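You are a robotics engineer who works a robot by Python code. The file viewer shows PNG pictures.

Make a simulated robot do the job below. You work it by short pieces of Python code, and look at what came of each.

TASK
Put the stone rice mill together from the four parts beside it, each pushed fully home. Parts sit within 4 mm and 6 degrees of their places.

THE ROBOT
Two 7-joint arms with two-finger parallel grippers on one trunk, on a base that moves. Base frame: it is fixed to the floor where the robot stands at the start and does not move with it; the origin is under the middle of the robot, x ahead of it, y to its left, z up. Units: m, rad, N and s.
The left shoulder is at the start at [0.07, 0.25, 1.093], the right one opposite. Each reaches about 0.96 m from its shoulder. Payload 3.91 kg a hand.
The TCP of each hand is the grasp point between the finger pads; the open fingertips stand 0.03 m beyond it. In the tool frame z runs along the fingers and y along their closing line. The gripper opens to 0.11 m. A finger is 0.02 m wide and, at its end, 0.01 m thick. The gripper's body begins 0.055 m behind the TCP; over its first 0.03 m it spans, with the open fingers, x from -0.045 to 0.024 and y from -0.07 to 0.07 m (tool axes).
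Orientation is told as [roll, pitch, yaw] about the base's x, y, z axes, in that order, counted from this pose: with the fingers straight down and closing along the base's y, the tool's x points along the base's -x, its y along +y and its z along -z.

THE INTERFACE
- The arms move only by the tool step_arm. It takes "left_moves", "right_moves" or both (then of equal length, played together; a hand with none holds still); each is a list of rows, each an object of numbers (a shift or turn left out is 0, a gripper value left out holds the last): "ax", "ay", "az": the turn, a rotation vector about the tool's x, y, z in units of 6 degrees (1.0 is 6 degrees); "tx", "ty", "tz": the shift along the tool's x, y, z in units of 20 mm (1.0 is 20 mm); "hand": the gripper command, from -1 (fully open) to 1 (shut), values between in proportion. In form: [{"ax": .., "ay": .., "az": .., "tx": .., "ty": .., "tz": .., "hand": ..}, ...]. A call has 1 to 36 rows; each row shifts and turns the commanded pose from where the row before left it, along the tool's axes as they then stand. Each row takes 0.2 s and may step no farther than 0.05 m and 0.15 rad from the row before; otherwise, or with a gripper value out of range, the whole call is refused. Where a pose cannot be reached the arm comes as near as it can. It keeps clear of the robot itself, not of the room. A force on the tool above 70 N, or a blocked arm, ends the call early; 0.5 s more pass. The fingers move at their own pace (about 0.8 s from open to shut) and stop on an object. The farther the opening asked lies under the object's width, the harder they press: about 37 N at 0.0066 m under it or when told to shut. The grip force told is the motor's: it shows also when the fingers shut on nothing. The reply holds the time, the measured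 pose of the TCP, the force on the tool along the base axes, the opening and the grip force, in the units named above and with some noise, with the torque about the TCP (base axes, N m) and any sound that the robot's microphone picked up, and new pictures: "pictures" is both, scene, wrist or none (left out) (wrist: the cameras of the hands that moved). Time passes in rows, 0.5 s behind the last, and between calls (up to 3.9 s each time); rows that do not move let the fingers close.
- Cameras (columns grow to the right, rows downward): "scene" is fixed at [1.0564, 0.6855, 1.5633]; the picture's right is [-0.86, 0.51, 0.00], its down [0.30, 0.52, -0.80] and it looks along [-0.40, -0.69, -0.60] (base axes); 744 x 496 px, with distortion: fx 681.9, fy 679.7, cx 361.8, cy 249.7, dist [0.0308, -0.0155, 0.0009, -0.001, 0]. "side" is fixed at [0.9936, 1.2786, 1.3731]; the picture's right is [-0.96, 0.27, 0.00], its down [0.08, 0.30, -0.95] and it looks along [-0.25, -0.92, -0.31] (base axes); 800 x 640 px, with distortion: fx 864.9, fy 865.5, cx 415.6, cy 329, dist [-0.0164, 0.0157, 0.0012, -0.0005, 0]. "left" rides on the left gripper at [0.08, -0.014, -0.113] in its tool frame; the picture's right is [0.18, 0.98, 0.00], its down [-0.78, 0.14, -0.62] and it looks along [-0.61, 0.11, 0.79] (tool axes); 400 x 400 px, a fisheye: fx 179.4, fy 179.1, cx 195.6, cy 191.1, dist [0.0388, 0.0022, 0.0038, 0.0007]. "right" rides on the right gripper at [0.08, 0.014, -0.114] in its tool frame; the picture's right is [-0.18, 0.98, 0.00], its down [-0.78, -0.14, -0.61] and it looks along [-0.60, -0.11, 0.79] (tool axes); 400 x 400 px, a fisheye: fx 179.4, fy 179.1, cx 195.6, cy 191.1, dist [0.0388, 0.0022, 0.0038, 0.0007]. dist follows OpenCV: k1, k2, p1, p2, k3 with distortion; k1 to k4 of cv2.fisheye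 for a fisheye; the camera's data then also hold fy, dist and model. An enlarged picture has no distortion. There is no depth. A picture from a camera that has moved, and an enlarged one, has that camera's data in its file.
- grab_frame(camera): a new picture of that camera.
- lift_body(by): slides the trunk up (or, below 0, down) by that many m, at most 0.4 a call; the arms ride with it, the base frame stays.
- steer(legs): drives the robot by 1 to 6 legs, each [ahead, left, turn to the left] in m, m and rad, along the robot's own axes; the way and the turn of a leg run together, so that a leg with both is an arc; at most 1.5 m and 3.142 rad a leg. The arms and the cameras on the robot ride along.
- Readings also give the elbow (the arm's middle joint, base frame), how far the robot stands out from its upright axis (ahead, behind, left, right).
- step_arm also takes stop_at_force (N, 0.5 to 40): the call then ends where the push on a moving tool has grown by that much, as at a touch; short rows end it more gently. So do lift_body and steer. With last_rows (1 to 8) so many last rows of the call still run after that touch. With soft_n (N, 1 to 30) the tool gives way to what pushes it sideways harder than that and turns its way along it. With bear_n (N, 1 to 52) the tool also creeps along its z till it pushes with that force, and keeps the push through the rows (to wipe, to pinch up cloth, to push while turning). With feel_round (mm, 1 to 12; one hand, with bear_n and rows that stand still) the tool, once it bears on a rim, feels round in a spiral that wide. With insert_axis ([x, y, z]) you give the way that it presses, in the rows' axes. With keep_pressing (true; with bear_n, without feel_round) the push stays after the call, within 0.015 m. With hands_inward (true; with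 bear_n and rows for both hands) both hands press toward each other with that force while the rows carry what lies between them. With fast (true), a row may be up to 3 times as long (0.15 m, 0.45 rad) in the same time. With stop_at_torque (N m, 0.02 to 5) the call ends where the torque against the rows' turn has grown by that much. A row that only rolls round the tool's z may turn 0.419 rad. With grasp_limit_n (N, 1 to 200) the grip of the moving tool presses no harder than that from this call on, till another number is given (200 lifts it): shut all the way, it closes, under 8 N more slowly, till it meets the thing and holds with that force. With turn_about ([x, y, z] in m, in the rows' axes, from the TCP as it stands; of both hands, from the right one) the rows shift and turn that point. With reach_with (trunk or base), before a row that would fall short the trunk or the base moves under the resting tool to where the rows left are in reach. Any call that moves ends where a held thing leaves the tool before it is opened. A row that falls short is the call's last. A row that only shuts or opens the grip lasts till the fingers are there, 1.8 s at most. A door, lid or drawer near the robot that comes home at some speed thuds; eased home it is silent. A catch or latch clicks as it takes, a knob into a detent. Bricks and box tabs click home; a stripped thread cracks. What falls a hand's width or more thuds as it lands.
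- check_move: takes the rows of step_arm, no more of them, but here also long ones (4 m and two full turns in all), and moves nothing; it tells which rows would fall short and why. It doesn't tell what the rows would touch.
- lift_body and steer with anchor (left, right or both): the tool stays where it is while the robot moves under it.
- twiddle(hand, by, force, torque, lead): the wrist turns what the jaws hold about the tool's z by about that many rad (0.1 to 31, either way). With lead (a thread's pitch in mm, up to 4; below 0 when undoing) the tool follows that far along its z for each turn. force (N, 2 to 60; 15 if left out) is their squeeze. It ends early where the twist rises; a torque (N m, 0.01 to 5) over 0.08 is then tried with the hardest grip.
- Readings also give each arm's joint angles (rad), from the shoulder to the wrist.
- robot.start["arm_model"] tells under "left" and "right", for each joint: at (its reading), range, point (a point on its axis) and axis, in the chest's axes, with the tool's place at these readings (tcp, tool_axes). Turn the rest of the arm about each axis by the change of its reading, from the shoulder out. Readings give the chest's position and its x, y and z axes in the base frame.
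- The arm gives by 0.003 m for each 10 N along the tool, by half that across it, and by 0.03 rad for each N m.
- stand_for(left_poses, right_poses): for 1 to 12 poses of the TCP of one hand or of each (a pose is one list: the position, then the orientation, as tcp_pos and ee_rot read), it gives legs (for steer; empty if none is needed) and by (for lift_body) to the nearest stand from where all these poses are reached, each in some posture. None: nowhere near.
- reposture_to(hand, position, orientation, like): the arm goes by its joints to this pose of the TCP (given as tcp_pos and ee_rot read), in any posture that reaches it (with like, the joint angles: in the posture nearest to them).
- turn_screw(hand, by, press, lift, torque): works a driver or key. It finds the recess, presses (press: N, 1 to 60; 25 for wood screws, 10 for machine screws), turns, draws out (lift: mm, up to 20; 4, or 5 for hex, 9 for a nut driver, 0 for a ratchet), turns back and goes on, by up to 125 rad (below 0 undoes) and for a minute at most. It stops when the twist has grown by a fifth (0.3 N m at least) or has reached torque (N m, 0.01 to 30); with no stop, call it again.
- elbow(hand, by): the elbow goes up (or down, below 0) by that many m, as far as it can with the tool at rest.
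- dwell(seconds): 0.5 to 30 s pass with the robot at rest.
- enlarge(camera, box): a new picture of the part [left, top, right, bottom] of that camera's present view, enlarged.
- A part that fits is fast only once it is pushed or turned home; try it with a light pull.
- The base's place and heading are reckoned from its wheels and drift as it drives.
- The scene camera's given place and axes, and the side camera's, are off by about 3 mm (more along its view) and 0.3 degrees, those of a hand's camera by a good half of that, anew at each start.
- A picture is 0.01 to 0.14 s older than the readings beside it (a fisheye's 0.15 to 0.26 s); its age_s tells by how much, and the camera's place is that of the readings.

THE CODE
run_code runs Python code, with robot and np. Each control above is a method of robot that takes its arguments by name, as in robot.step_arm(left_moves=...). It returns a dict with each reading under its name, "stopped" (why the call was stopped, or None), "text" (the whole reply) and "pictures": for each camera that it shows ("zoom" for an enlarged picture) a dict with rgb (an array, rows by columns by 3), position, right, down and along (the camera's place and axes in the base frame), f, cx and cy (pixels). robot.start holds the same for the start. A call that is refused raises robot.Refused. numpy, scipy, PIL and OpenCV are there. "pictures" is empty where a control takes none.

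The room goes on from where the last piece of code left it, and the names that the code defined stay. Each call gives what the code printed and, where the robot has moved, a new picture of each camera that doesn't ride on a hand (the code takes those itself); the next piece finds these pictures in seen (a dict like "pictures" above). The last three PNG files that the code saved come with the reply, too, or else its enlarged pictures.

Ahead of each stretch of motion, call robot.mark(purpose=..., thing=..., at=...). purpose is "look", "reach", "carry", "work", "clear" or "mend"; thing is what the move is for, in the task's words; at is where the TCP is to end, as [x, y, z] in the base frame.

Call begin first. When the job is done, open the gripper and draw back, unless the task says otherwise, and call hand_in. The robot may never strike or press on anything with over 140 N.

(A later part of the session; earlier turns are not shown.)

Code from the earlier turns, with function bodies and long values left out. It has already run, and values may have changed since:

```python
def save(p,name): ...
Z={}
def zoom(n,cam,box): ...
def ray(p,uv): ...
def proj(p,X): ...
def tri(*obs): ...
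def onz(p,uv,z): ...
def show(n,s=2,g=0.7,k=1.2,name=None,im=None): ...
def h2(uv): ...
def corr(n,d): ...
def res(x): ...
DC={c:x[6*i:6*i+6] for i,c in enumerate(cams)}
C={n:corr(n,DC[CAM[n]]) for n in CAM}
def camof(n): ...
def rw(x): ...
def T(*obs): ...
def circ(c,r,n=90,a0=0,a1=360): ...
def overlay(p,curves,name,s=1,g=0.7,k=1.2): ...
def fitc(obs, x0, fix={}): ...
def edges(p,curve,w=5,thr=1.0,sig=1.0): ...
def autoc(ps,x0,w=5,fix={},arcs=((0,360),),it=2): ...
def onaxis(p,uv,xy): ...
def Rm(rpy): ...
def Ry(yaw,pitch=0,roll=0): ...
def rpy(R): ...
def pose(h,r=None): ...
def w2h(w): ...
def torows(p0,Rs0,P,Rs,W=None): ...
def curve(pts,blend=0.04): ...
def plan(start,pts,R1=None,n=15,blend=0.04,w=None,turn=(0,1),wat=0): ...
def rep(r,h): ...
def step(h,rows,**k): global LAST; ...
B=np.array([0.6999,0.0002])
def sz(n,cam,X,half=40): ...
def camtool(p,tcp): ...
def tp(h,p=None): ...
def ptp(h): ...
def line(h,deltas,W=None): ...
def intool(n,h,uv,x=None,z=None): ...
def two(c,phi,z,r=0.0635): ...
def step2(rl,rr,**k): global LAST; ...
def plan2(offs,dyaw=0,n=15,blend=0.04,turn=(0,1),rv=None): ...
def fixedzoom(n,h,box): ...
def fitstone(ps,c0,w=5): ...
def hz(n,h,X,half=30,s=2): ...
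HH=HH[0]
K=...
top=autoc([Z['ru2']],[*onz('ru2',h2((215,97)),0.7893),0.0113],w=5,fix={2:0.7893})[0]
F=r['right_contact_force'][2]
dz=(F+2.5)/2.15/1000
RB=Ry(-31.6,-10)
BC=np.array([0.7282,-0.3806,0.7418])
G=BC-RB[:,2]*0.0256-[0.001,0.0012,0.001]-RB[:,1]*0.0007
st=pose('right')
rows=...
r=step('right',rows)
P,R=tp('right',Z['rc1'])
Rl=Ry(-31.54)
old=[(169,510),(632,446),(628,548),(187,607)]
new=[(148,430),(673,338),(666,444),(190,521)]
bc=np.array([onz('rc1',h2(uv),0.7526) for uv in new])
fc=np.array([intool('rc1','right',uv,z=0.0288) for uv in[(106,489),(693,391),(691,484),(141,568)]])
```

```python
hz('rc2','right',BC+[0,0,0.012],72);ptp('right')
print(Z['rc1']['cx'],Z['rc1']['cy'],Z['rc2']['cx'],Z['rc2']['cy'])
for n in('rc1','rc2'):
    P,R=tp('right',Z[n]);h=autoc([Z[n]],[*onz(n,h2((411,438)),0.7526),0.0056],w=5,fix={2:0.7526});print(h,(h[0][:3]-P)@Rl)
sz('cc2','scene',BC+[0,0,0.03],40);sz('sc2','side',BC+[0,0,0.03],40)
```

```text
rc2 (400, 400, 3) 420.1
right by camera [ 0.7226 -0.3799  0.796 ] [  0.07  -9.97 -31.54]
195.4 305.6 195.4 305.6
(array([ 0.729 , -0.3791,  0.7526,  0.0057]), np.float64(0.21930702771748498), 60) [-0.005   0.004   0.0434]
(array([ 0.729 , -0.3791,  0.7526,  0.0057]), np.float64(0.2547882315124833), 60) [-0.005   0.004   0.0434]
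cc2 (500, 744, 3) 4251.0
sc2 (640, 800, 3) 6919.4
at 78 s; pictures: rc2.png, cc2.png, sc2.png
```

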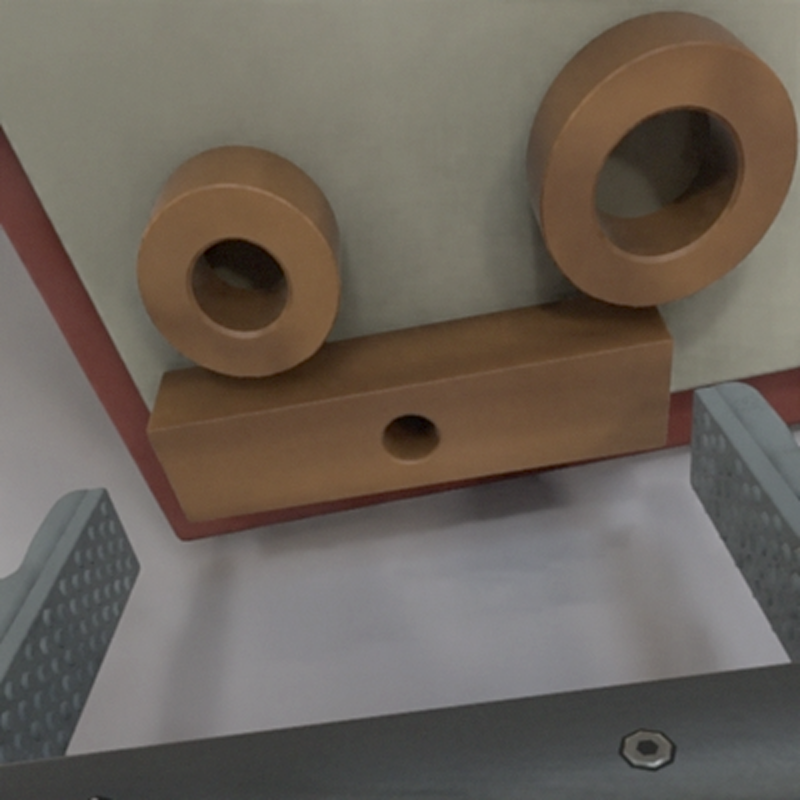

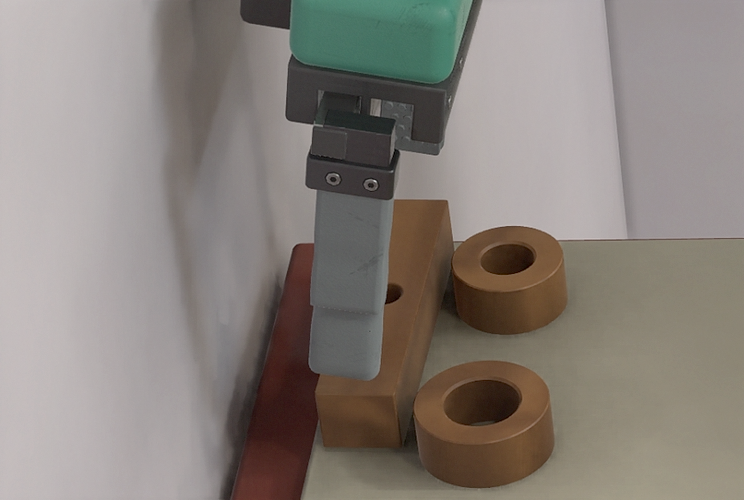

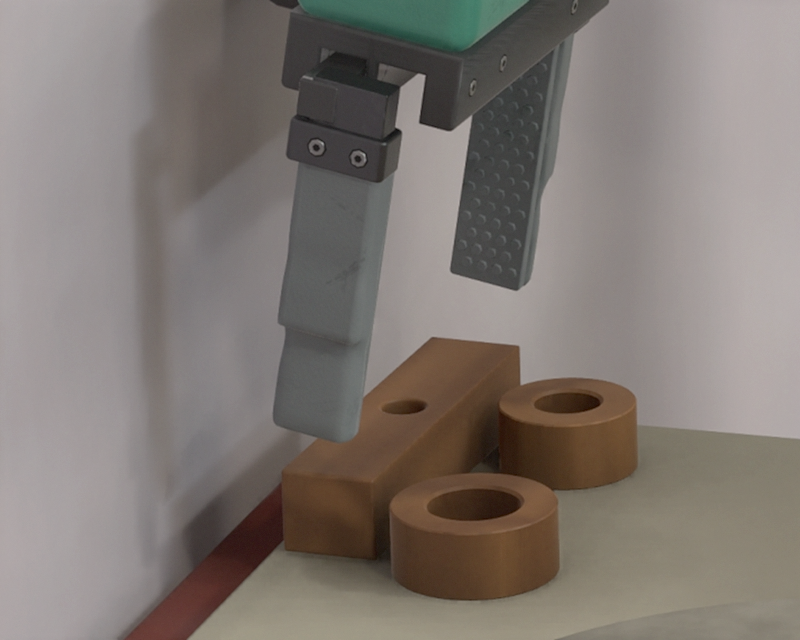

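```python
sh=Rl@[-0.0004,0.0033,0]
d=[sh*0.6+[0,0,-0.002],sh*0.4+[0,0,-0.004]]+[[0,0,-z/1000] for z in(5,5,5,5,3)]
r=step('right',line('right',d),stop_at_force=8)
if r['stopped'] is None: r=step('right',[{'hand':1}])
ptp('right');GP=pose('right')
hz('rc3','right',BC+[0,0,0.005],78)
sz('sc3','side',BC+[0,0,0.03],40)
```

```text
t 80.3 stop: None | pos [ 0.7235 -0.3766  0.7663] rpy [  0.06  -9.97 -31.74] F [-0.3, -0.1, -0.4] T [0.01, 0.02, 0.01] w 0.11 g 0.1
    right joints allow a turn about the tool's z of: [5.236, -0.873]
t 81.3 stop: None | pos [ 0.723  -0.3766  0.7673] rpy [  0.17  -9.85 -31.74] F [0.4, 0.0, 0.6] T [0.05, 0.0, -0.02] w 0.1025 g 36.7
    left_mean force: [0.24, 0.07, 0.01] / right_mean force: [-0.17, -0.23, 0.19] / right joints allow a turn about the tool's z of: [5.236, -0.873]
right by camera [ 0.7242 -0.3747  0.7681] [  0.01  -9.75 -31.67]
rc3 (400, 400, 3) 392.7
sc3 (640, 800, 3) 6919.4
at 81 s; pictures: scene, side, rc3.png, sc3.png
```

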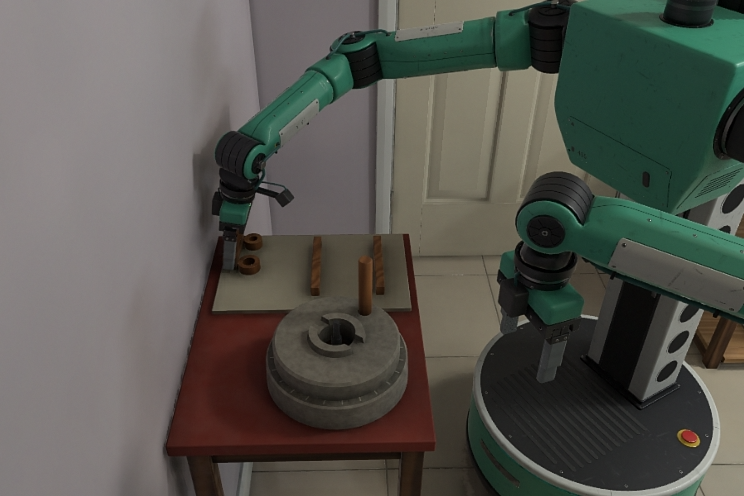

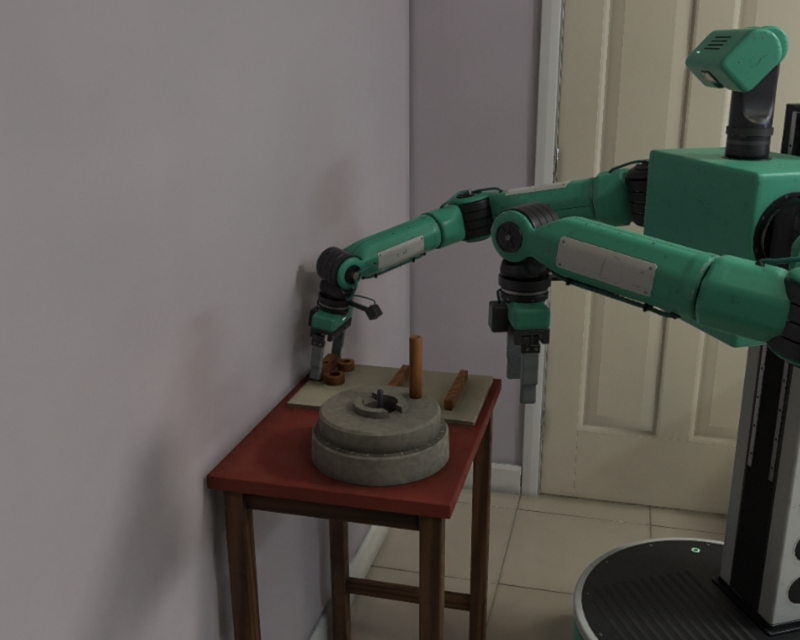

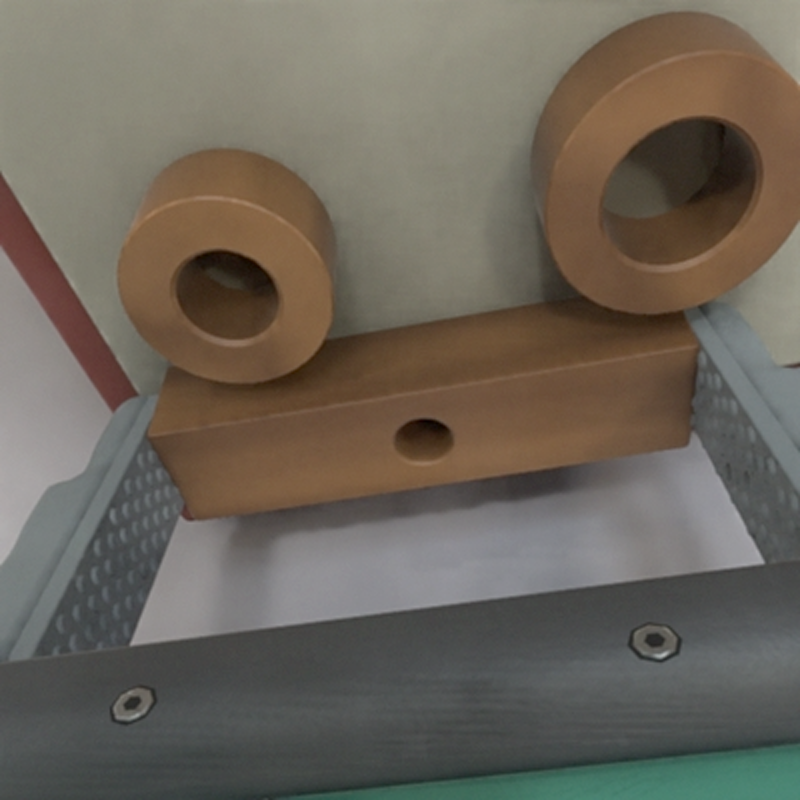

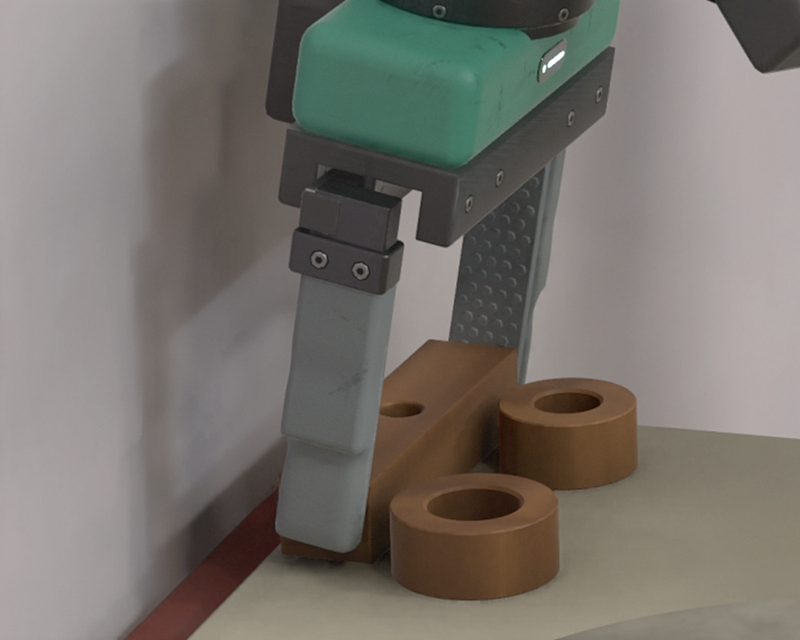

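```python
P,R=tp('right',Z['rc3'])
h=autoc([Z['rc3']],[*onz('rc3',h2((423,441)),0.7526),0.0056],w=5,fix={2:0.7526})[0]
bc=np.array([onz('rc3',h2(uv),0.7526) for uv in[(149,435),(697,346),(689,445),(193,520)]])
HT=R.T@(h[:3]-P);BT=(bc-P)@R;UPT=R.T@[0,0,1.];print(HT,BT)
RP=Ry(22.5,-9.85,0.1)
tg=np.r_[B,0.8695]-RP@HT-[0.0005,0.0005,0.001];print(tg)
robot.mark(purpose='carry',thing='cross bar of the rice mill',at=[float(tg[0]),float(tg[1]),0.843])
st=pose('right')
rows=plan(st,[np.r_[st[0][:2],0.915],[0.715,-0.12,0.915],np.r_[tg[:2],0.912],tg],RP,n=26,blend=[0.10,0.05,0.028],turn=(0.28,0.82))
ck=robot.check_move(right_moves=rows+torows(tg,RP,[tg-[0,0,0.055]],[RP]))['text'];print(ck)
if ck.startswith('every'):
    r=step('right',rows);ptp('right')
    hz('rd1','right',np.r_[B,0.845],78)
    sz('sd1','side',np.r_[B,0.85],55)
    sz('cd1','scene',np.r_[B,0.84],42)
```

```text
[-0.0026  0.0006  0.0162] [[ 0.0093 -0.0508  0.0141]
 [ 0.0095  0.0521  0.0141]
 [-0.0146  0.0525  0.0182]
 [-0.0151 -0.0519  0.0183]]
[ 0.6948 -0.0029  0.884 ]
every row is in reach
t 86.8 stop: None | pos [ 0.6956 -0.0004  0.8815] rpy [ 0.23 -9.91 22.46] F [0.1, 0.0, -0.8] T [0.01, 0.0, -0.02] w 0.1025 g 36.9
    right joints allow a turn about the tool's z of: [5.934, -0.524]
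right by camera [ 0.6967 -0.0002  0.8844] [ 0.2  -9.85 22.5 ]
rd1 (400, 400, 3) 378.9
sd1 (640, 800, 3) 5033.2
cd1 (500, 744, 3) 4054.6
at 87 s; pictures: scene, side, rd1.png, sd1.png, cd1.png
```

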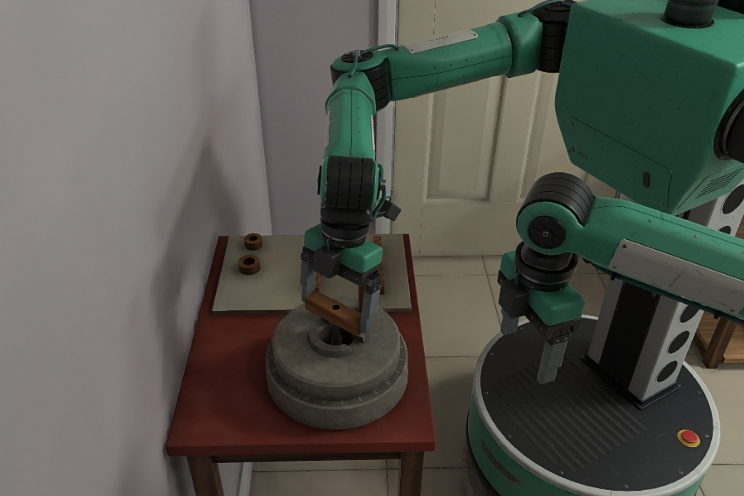

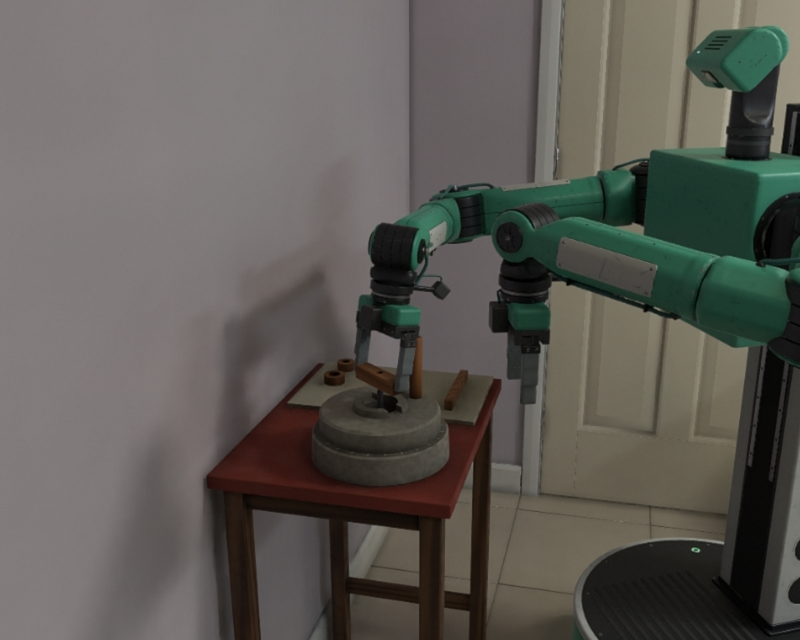

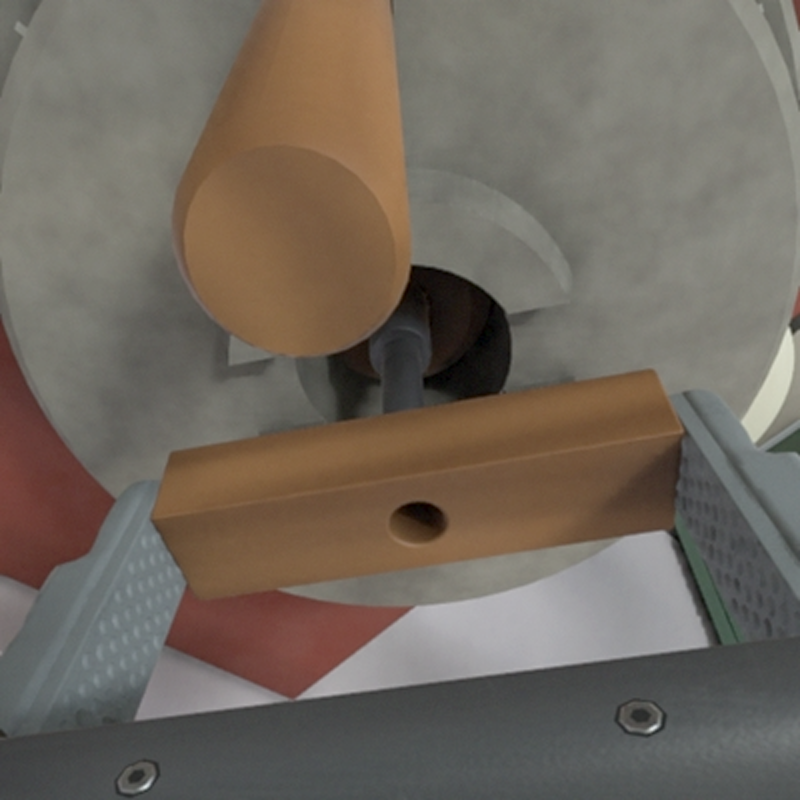

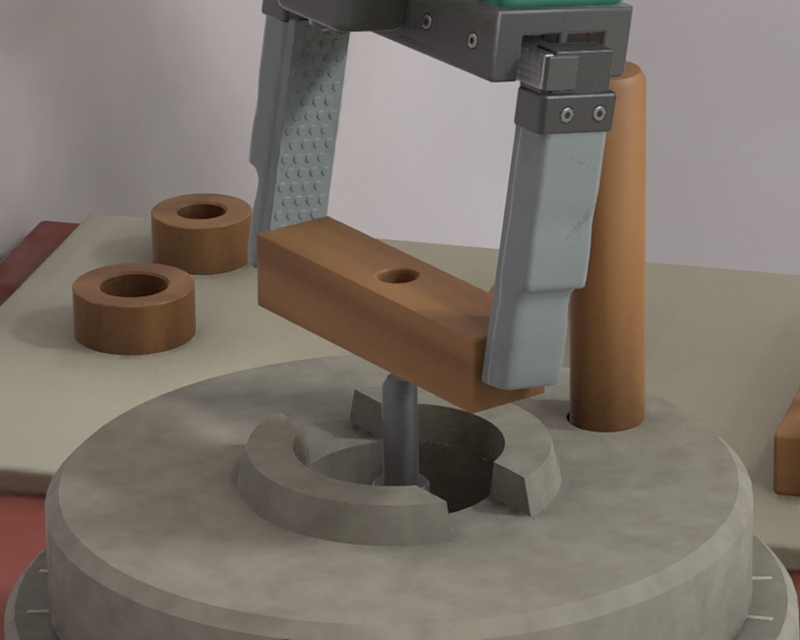

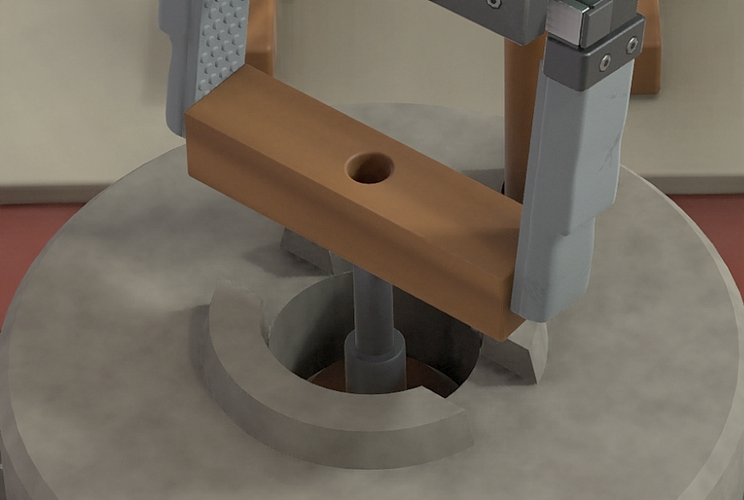

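```python
hb=autoc([C['sd1'],C['cd1']],[*T(('sd1',(397,275)),('cd1',(369,168)))[0],0.0056],w=4);print('bar hole',hb)
print('spindle top',T(('sh5',(150,416)),('ch5',(172,393))),onz(C['ch5'],(172,393),0.8387),'shoulder',onz(C['cd1'],(375,346),0.8061))
P,R=tp('right',Z['rd1']);print('hand cam: hole',P+R@HT,proj('rd1',P+R@HT)*2+.5,proj('rd1',P+BT@R.T)*2+.5,'shoulder',onz('rd1',h2((400,350)),0.8061),'up',R@UPT)
cs=[T(('sd1',a),('cd1',b))[0] for a,b in[((257,234),(186,110)),((328,217),(246,64)),((259,305),(188,174)),((473,413),(501,342)),((473,339),(504,280))]];print(np.array(cs))
print('bar dir',np.degrees(np.arctan2(*(onz(C['cd1'],(501,342),hb[0][2]-.022)-onz(C['cd1'],(188,174),hb[0][2]-.022))[1::-1])))
a,b=onz('rd1',h2((229,365)),0.818),onz('rd1',h2((568,302)),0.818);print('slot edge',a,b,np.degrees(np.arctan2(*(b-a)[1::-1])))
nn=np.array([np.cos(np.radians(22.5)),np.sin(np.radians(22.5)),0]);print('gap at the near slot wall',((P+BT@R.T)[:2]-[a,b])@nn, 'slot walls by scene',{k:round((K[k]-hb[0][:3])@nn,4) for k in K})
```

```text
bar hole (array([0.7003, 0.0011, 0.8688, 0.0058]), np.float64(0.7022786137412483), 120)
spindle top (array([ 0.6996, -0.0011,  0.838 ]), array([0.0602, 0.0602])) [ 0.6999 -0.0005  0.8387] shoulder [0.7006 0.0011 0.8061]
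hand cam: hole [0.7013 0.0024 0.869 ] [[417.2763 522.4812]] [[152.6146 517.6067]
 [681.3323 431.7419]
 [673.6117 527.2578]
 [195.0696 599.6178]] shoulder [0.6994 0.0001 0.8061] up [-0.0005 -0.0037  1.    ]
[[ 0.731  -0.0426  0.8686]
 [ 0.7086 -0.0518  0.8681]
 [ 0.7312 -0.0428  0.8467]
 [ 0.692   0.0531  0.8474]
 [ 0.692   0.0545  0.8695]]
bar dir 112.47302568770341
slot edge [ 0.7046 -0.0413  0.818 ] [0.6734 0.0338 0.818 ] 112.62062339056347
gap at the near slot wall [0.0016 0.0016] slot walls by scene {'A_lo': np.float64(-0.0128), 'A_li': np.float64(-0.013), 'A_ri': np.float64(-0.0131), 'A_ro': np.float64(-0.0132), 'B_lo': np.float64(0.0137), 'B_li': np.float64(0.0133), 'B_ri': np.float64(0.0135), 'B_ro': np.float64(0.0142)}
at 87 s; pictures: none, as the robot has not moved
```

```python
tt=np.array([-nn[1],nn[0],0]);sh=-0.0012*tt-0.0010*nn
d=[sh*0.7+[0,0,-0.001],sh*0.3+[0,0,-0.002]]+[[0,0,-0.0025]]*6+[nn*0.0003+[0,0,-0.003]]*2+[[0,0,-0.0025]]*9
rows=line('right',d);rows[0]['ax']=0.2/6
r=step('right',rows,stop_at_force=7);ptp('right')
sz('sd2','side',np.r_[B,0.85],55)
sz('cd2','scene',np.r_[B,0.84],42)
hz('rd2','right',np.r_[B,0.83],78);
```

```text
t 91.2 stop: stopped in row 19 (right hand): the force on the tool changed by as much as was asked; the commanded pose now lies on the row's line, as far along as the tool got | pos [ 0.6952 -0.0038  0.8434] rpy [ 0.   -9.91 22.4 ] F [0.3, -0.6, 0.2] T [0.06, -0.01, -0.04] w 0.1025 g 37.2
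    right joints allow a turn about the tool's z of: [5.934, -0.524] / stopped in row 19 (right hand): the force on the tool changed by as much as was asked; the commanded pose now lies on the row's line, as far along as the tool got
right by camera [ 0.6947 -0.0012  0.8443] [-0.03 -9.74 22.54]
sd2 (640, 800, 3) 5033.2
cd2 (500, 744, 3) 4054.6
rd2 (400, 400, 3) 396.1
at 91 s; pictures: scene, side, sd2.png, cd2.png, rd2.png
```

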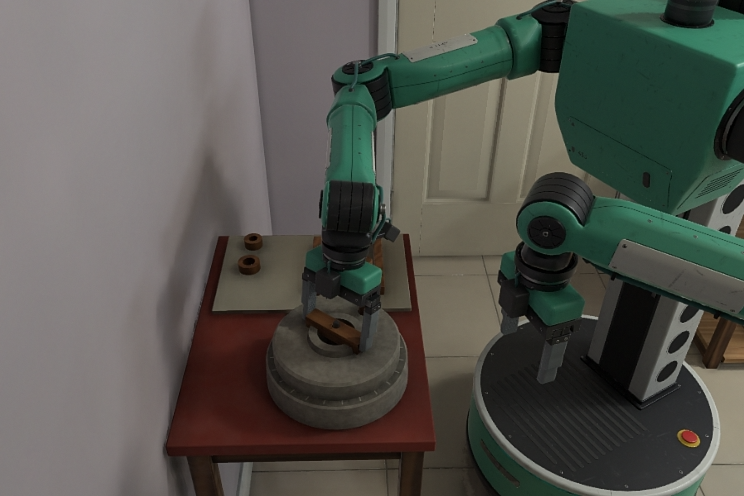

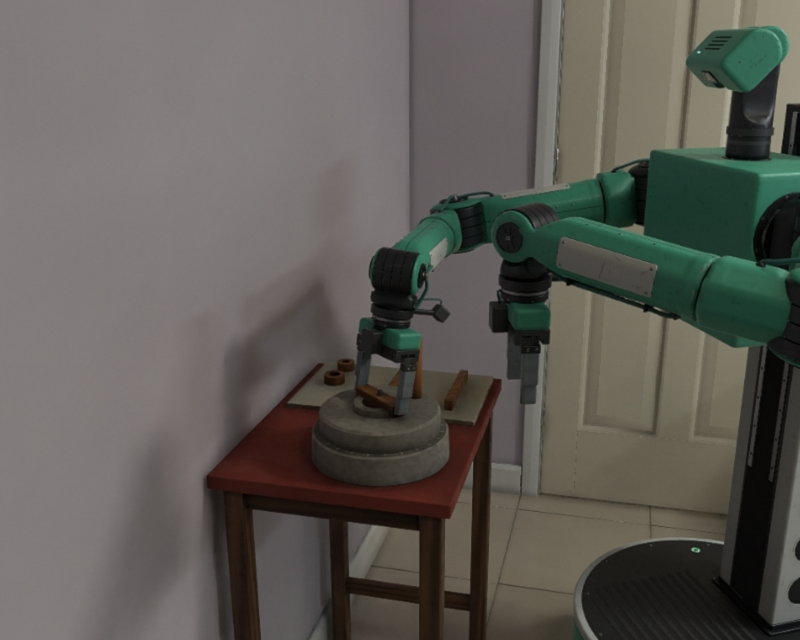

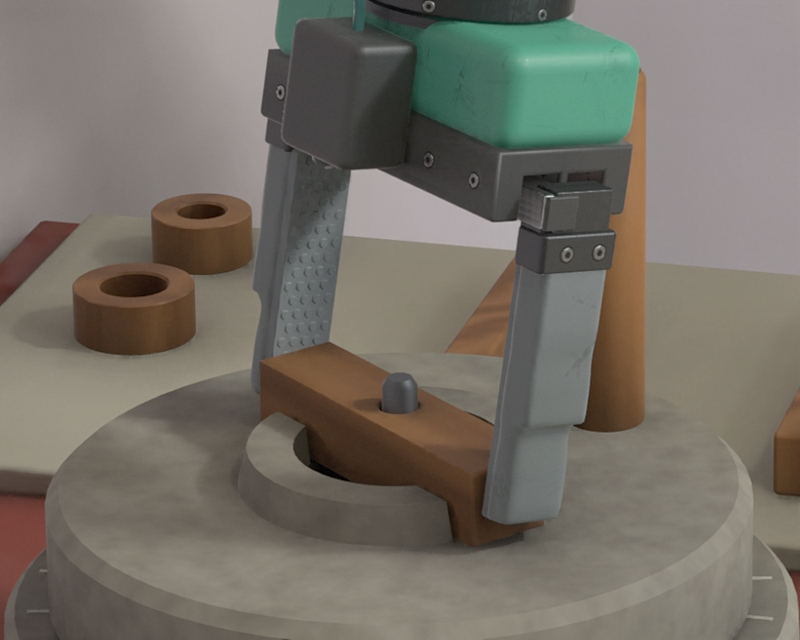

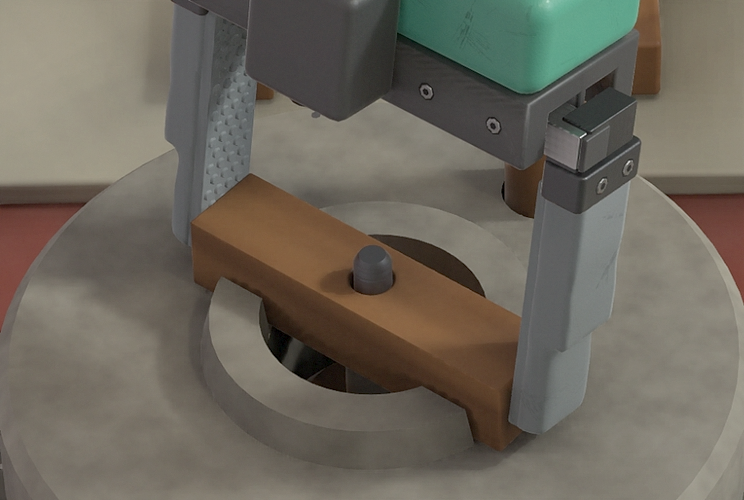

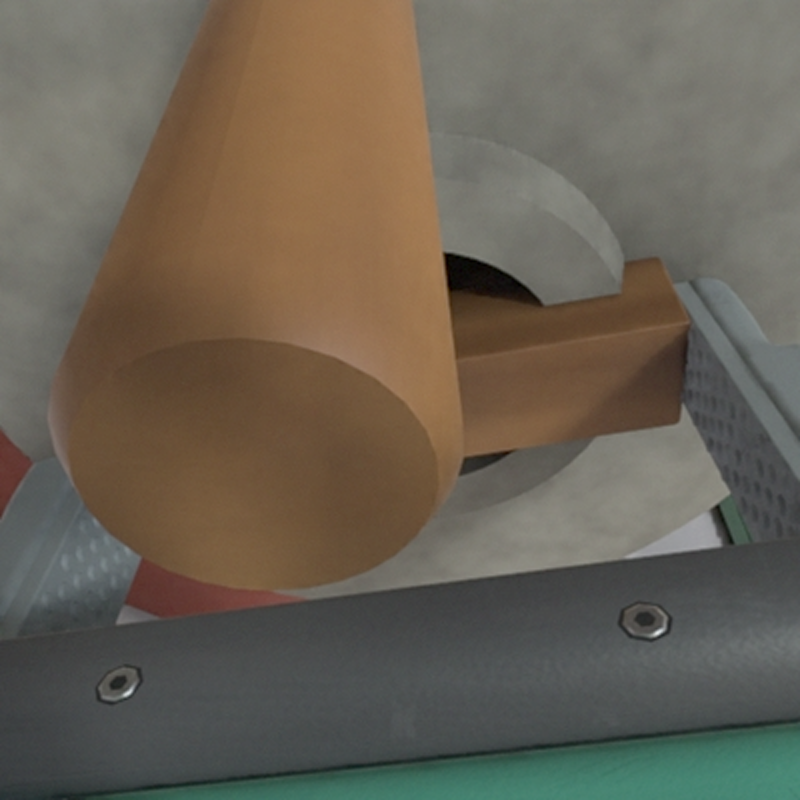

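```python
robot.mark(purpose='work',thing='cross bar of the rice mill',at=[0.695,-0.003,0.843])
r=step('right',line('right',[[0,0,-0.003]]*4)+[{},{}])
sz('sd3','side',np.r_[B,0.85],55)
r=step('right',line('right',[[0,0,0.004]]*2+[[0,0,0.003],[0,0,0.002]])+[{},{}])
sz('sd4','side',np.r_[B,0.85],55)
```

```text
t 92.5 stop: None | pos [ 0.6953 -0.0039  0.8431] rpy [  0.23 -10.14  22.52] F [-0.9, -0.8, 22.4] T [0.08, 0.12, 0.03] w 0.1025 g 37.0
    left_mean force: [-0.26, -0.04, -0.44] / right_mean force: [0.08, -0.78, 21.02] / right joints allow a turn about the tool's z of: [5.934, -0.524]
sd3 (640, 800, 3) 5033.2
t 94.6 stop: None | pos [ 0.6956 -0.0034  0.8424] rpy [ 0.   -9.85 22.52] F [-0.9, 1.3, 0.4] T [0.04, 0.01, 0.0] w 0.1025 g 37.1
    left_mean force: [0.04, -0.17, 0.08] / right_mean force: [0.04, 0.37, -0.39] / right joints allow a turn about the tool's z of: [5.934, -0.524]
sd4 (640, 800, 3) 5033.2
at 95 s; pictures: scene, side, sd3.png, sd4.png
```

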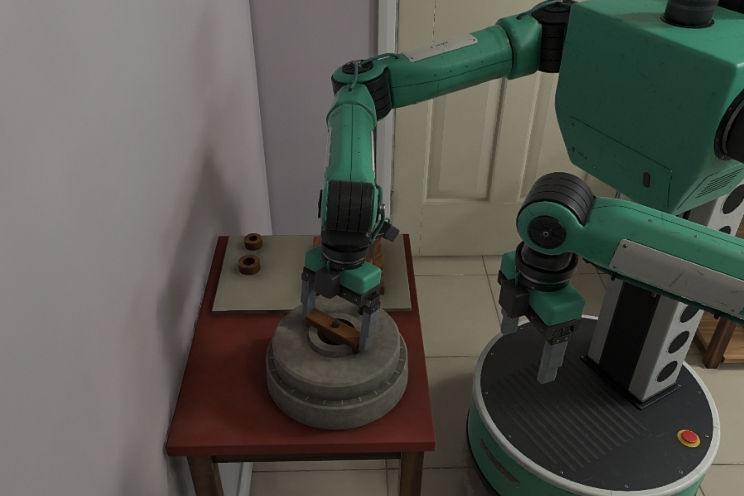

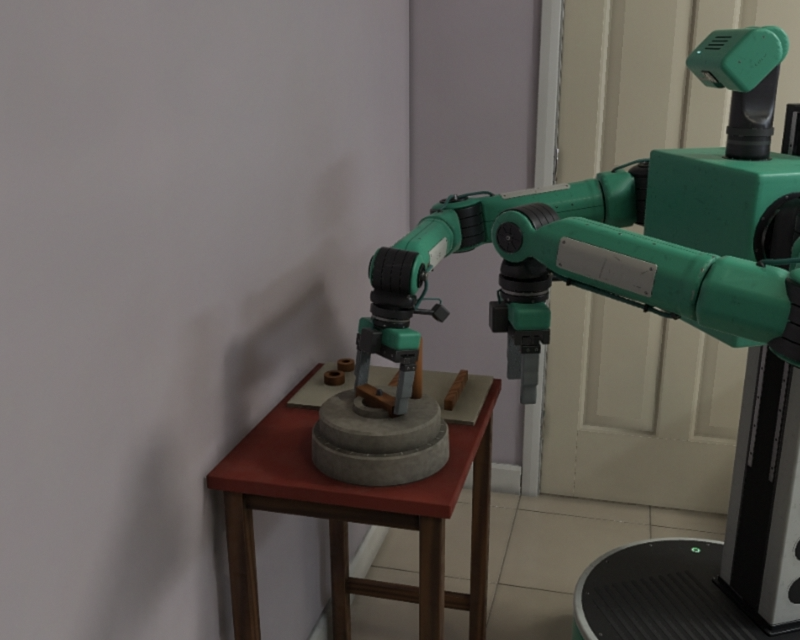

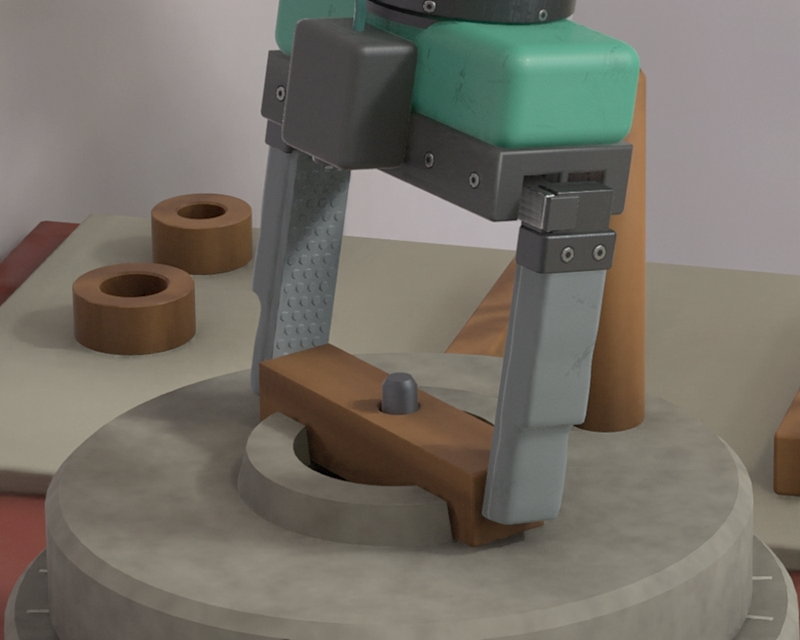

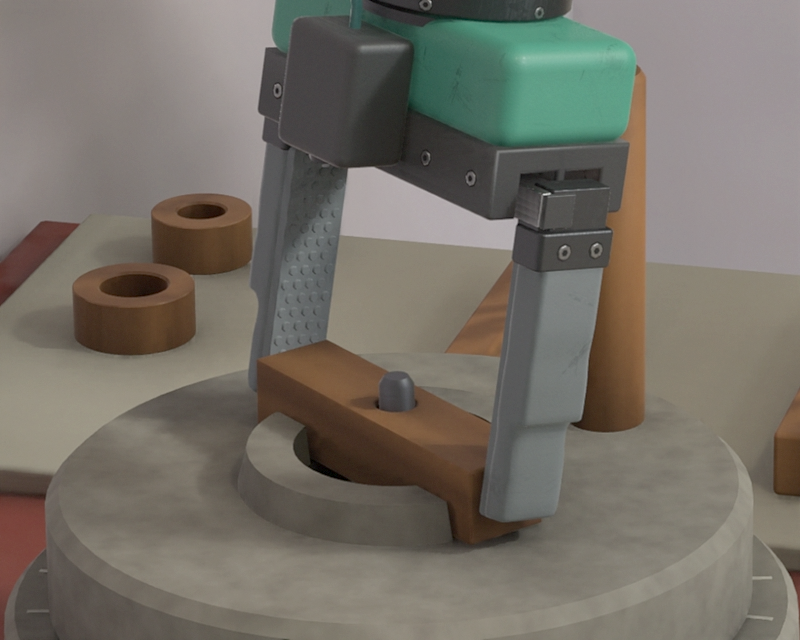

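```python
END=[0.62,-0.22,1.0]
robot.mark(purpose='clear',thing='cross bar of the rice mill',at=END)
r=step('right',line('right',[[0,0,-0.002]])+[{'hand':-1}])
if r['right_width']>0.108:
    st=pose('right')
    rows=plan(st,[st[0]+[0,0,0.155],END],Ry(5,-10),n=18,blend=0.05,turn=(0.35,1))
    r=step('right',rows)
zoom('F1','scene',[255,245,420,440]);C['F1']=corr('F1',DC['scene'])
zoom('F2','side',[305,325,455,495]);C['F2']=corr('F2',DC['side'])
zoom('F3','scene',[295,250,385,365]);C['F3']=corr('F3',DC['scene'])
for n in('F1','F2','F3'): show(n,1)
```

```text
t 95.6 stop: None | pos [ 0.6961 -0.0041  0.8413] rpy [ 0.   -9.74 22.52] F [-0.7, 0.4, 0.5] T [-0.05, 0.01, -0.01] w 0.1098 g 0.1
    right joints allow a turn about the tool's z of: [5.934, -0.524]
t 100.2 stop: None | pos [ 0.6195 -0.2192  1.0002] rpy [  0.   -10.08   4.81] F [-0.4, 0.4, 0.3] T [-0.01, -0.01, -0.03] w 0.1098 g 0.1
    right joints allow a turn about the tool's z of: [5.236, -0.698]
F1 (500, 744, 3) 1749.4
F2 (640, 800, 3) 3257.4
F3 (500, 744, 3) 2962.3
at 100 s; pictures: scene, side, F1.png, F2.png, F3.png
```

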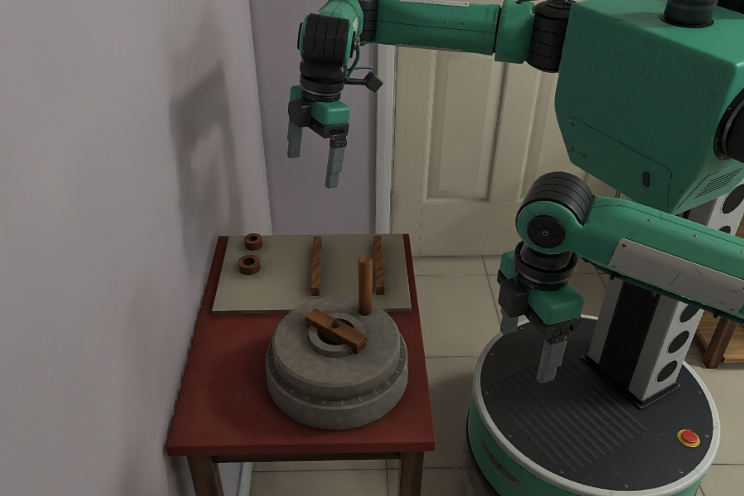

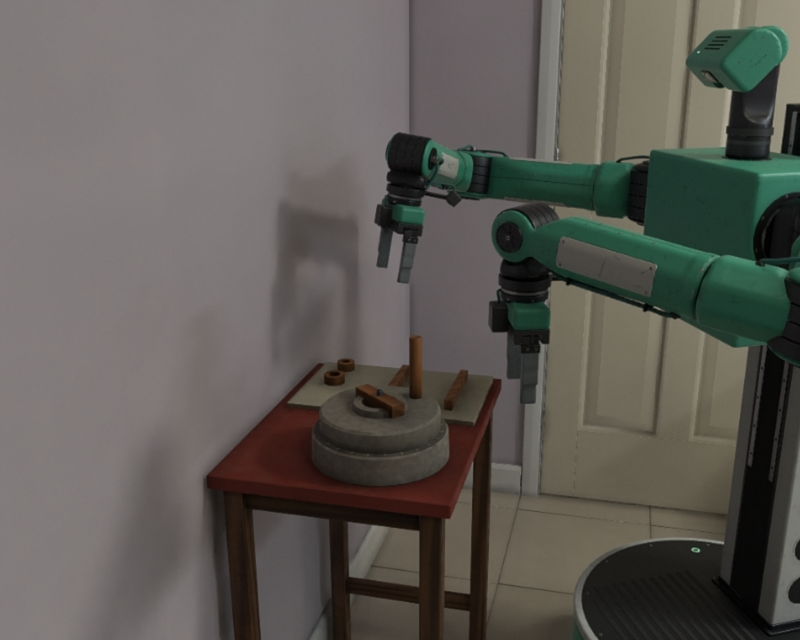

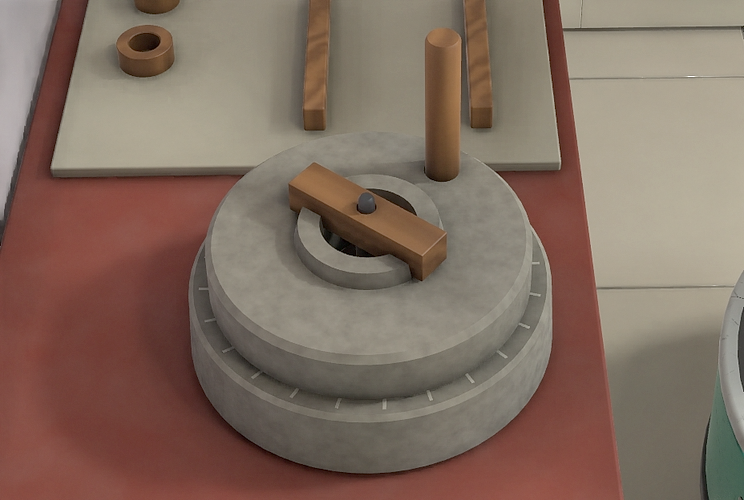

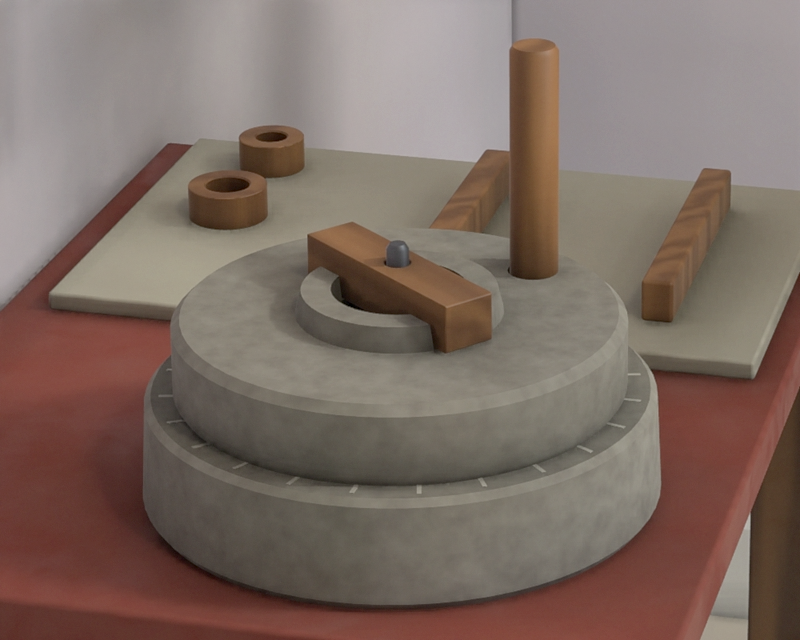

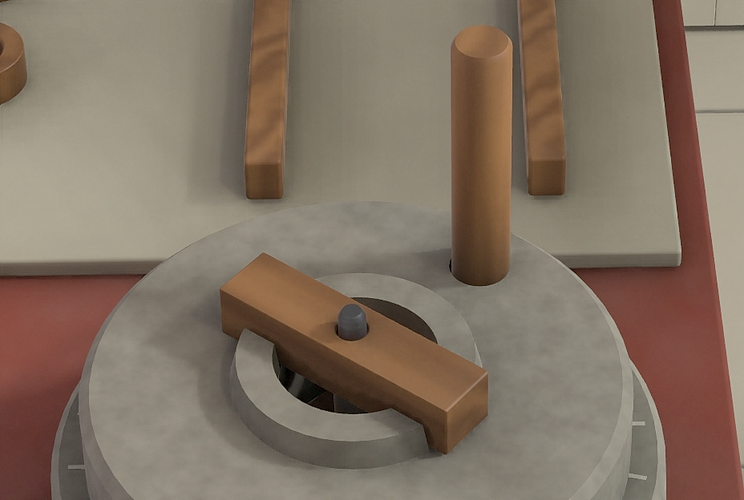

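```python
ht=T(('F3',(482,40)),('F2',(533,45)))[0];print('handle top',ht,'lean',np.degrees(np.arctan2(np.linalg.norm(ht[:2]-HH[:2]),ht[2]-0.793)),'depth',0.807-(ht[2]-0.1356))
print('spindle top',T(('F3',(352,307)),('F2',(398,242))))
cs=np.array([T(('F3',a),('F2',b))[0] for a,b in[((219,290),(307,234)),((264,252),(352,222)),((488,372),(491,293)),((445,412),(446,306))]]);print(cs,cs.mean(0))
print('stone',fitstone([C['F1'],C['F2']],[0.7,0,0.807],w=4),'axis',B)
```

```text
handle top [ 0.6318 -0.028   0.914 ] lean 0.2527567574266419 depth 0.028608743779195867
spindle top (array([ 0.6999, -0.0026,  0.8379]), array([0.1356, 0.1356]))
[[ 0.7324 -0.0433  0.8291]
 [ 0.7092 -0.0536  0.8286]
 [ 0.67    0.0418  0.8287]
 [ 0.6925  0.0513  0.829 ]] [ 0.701  -0.001   0.8288]
stone (array([ 0.7005, -0.0001,  0.8065]), np.float64(0.45331976256608575), 287) axis [0.6999 0.0002]
at 100 s; pictures: none, as the robot has not moved
```

Request:
hand_in()

```text
Handed in.
```

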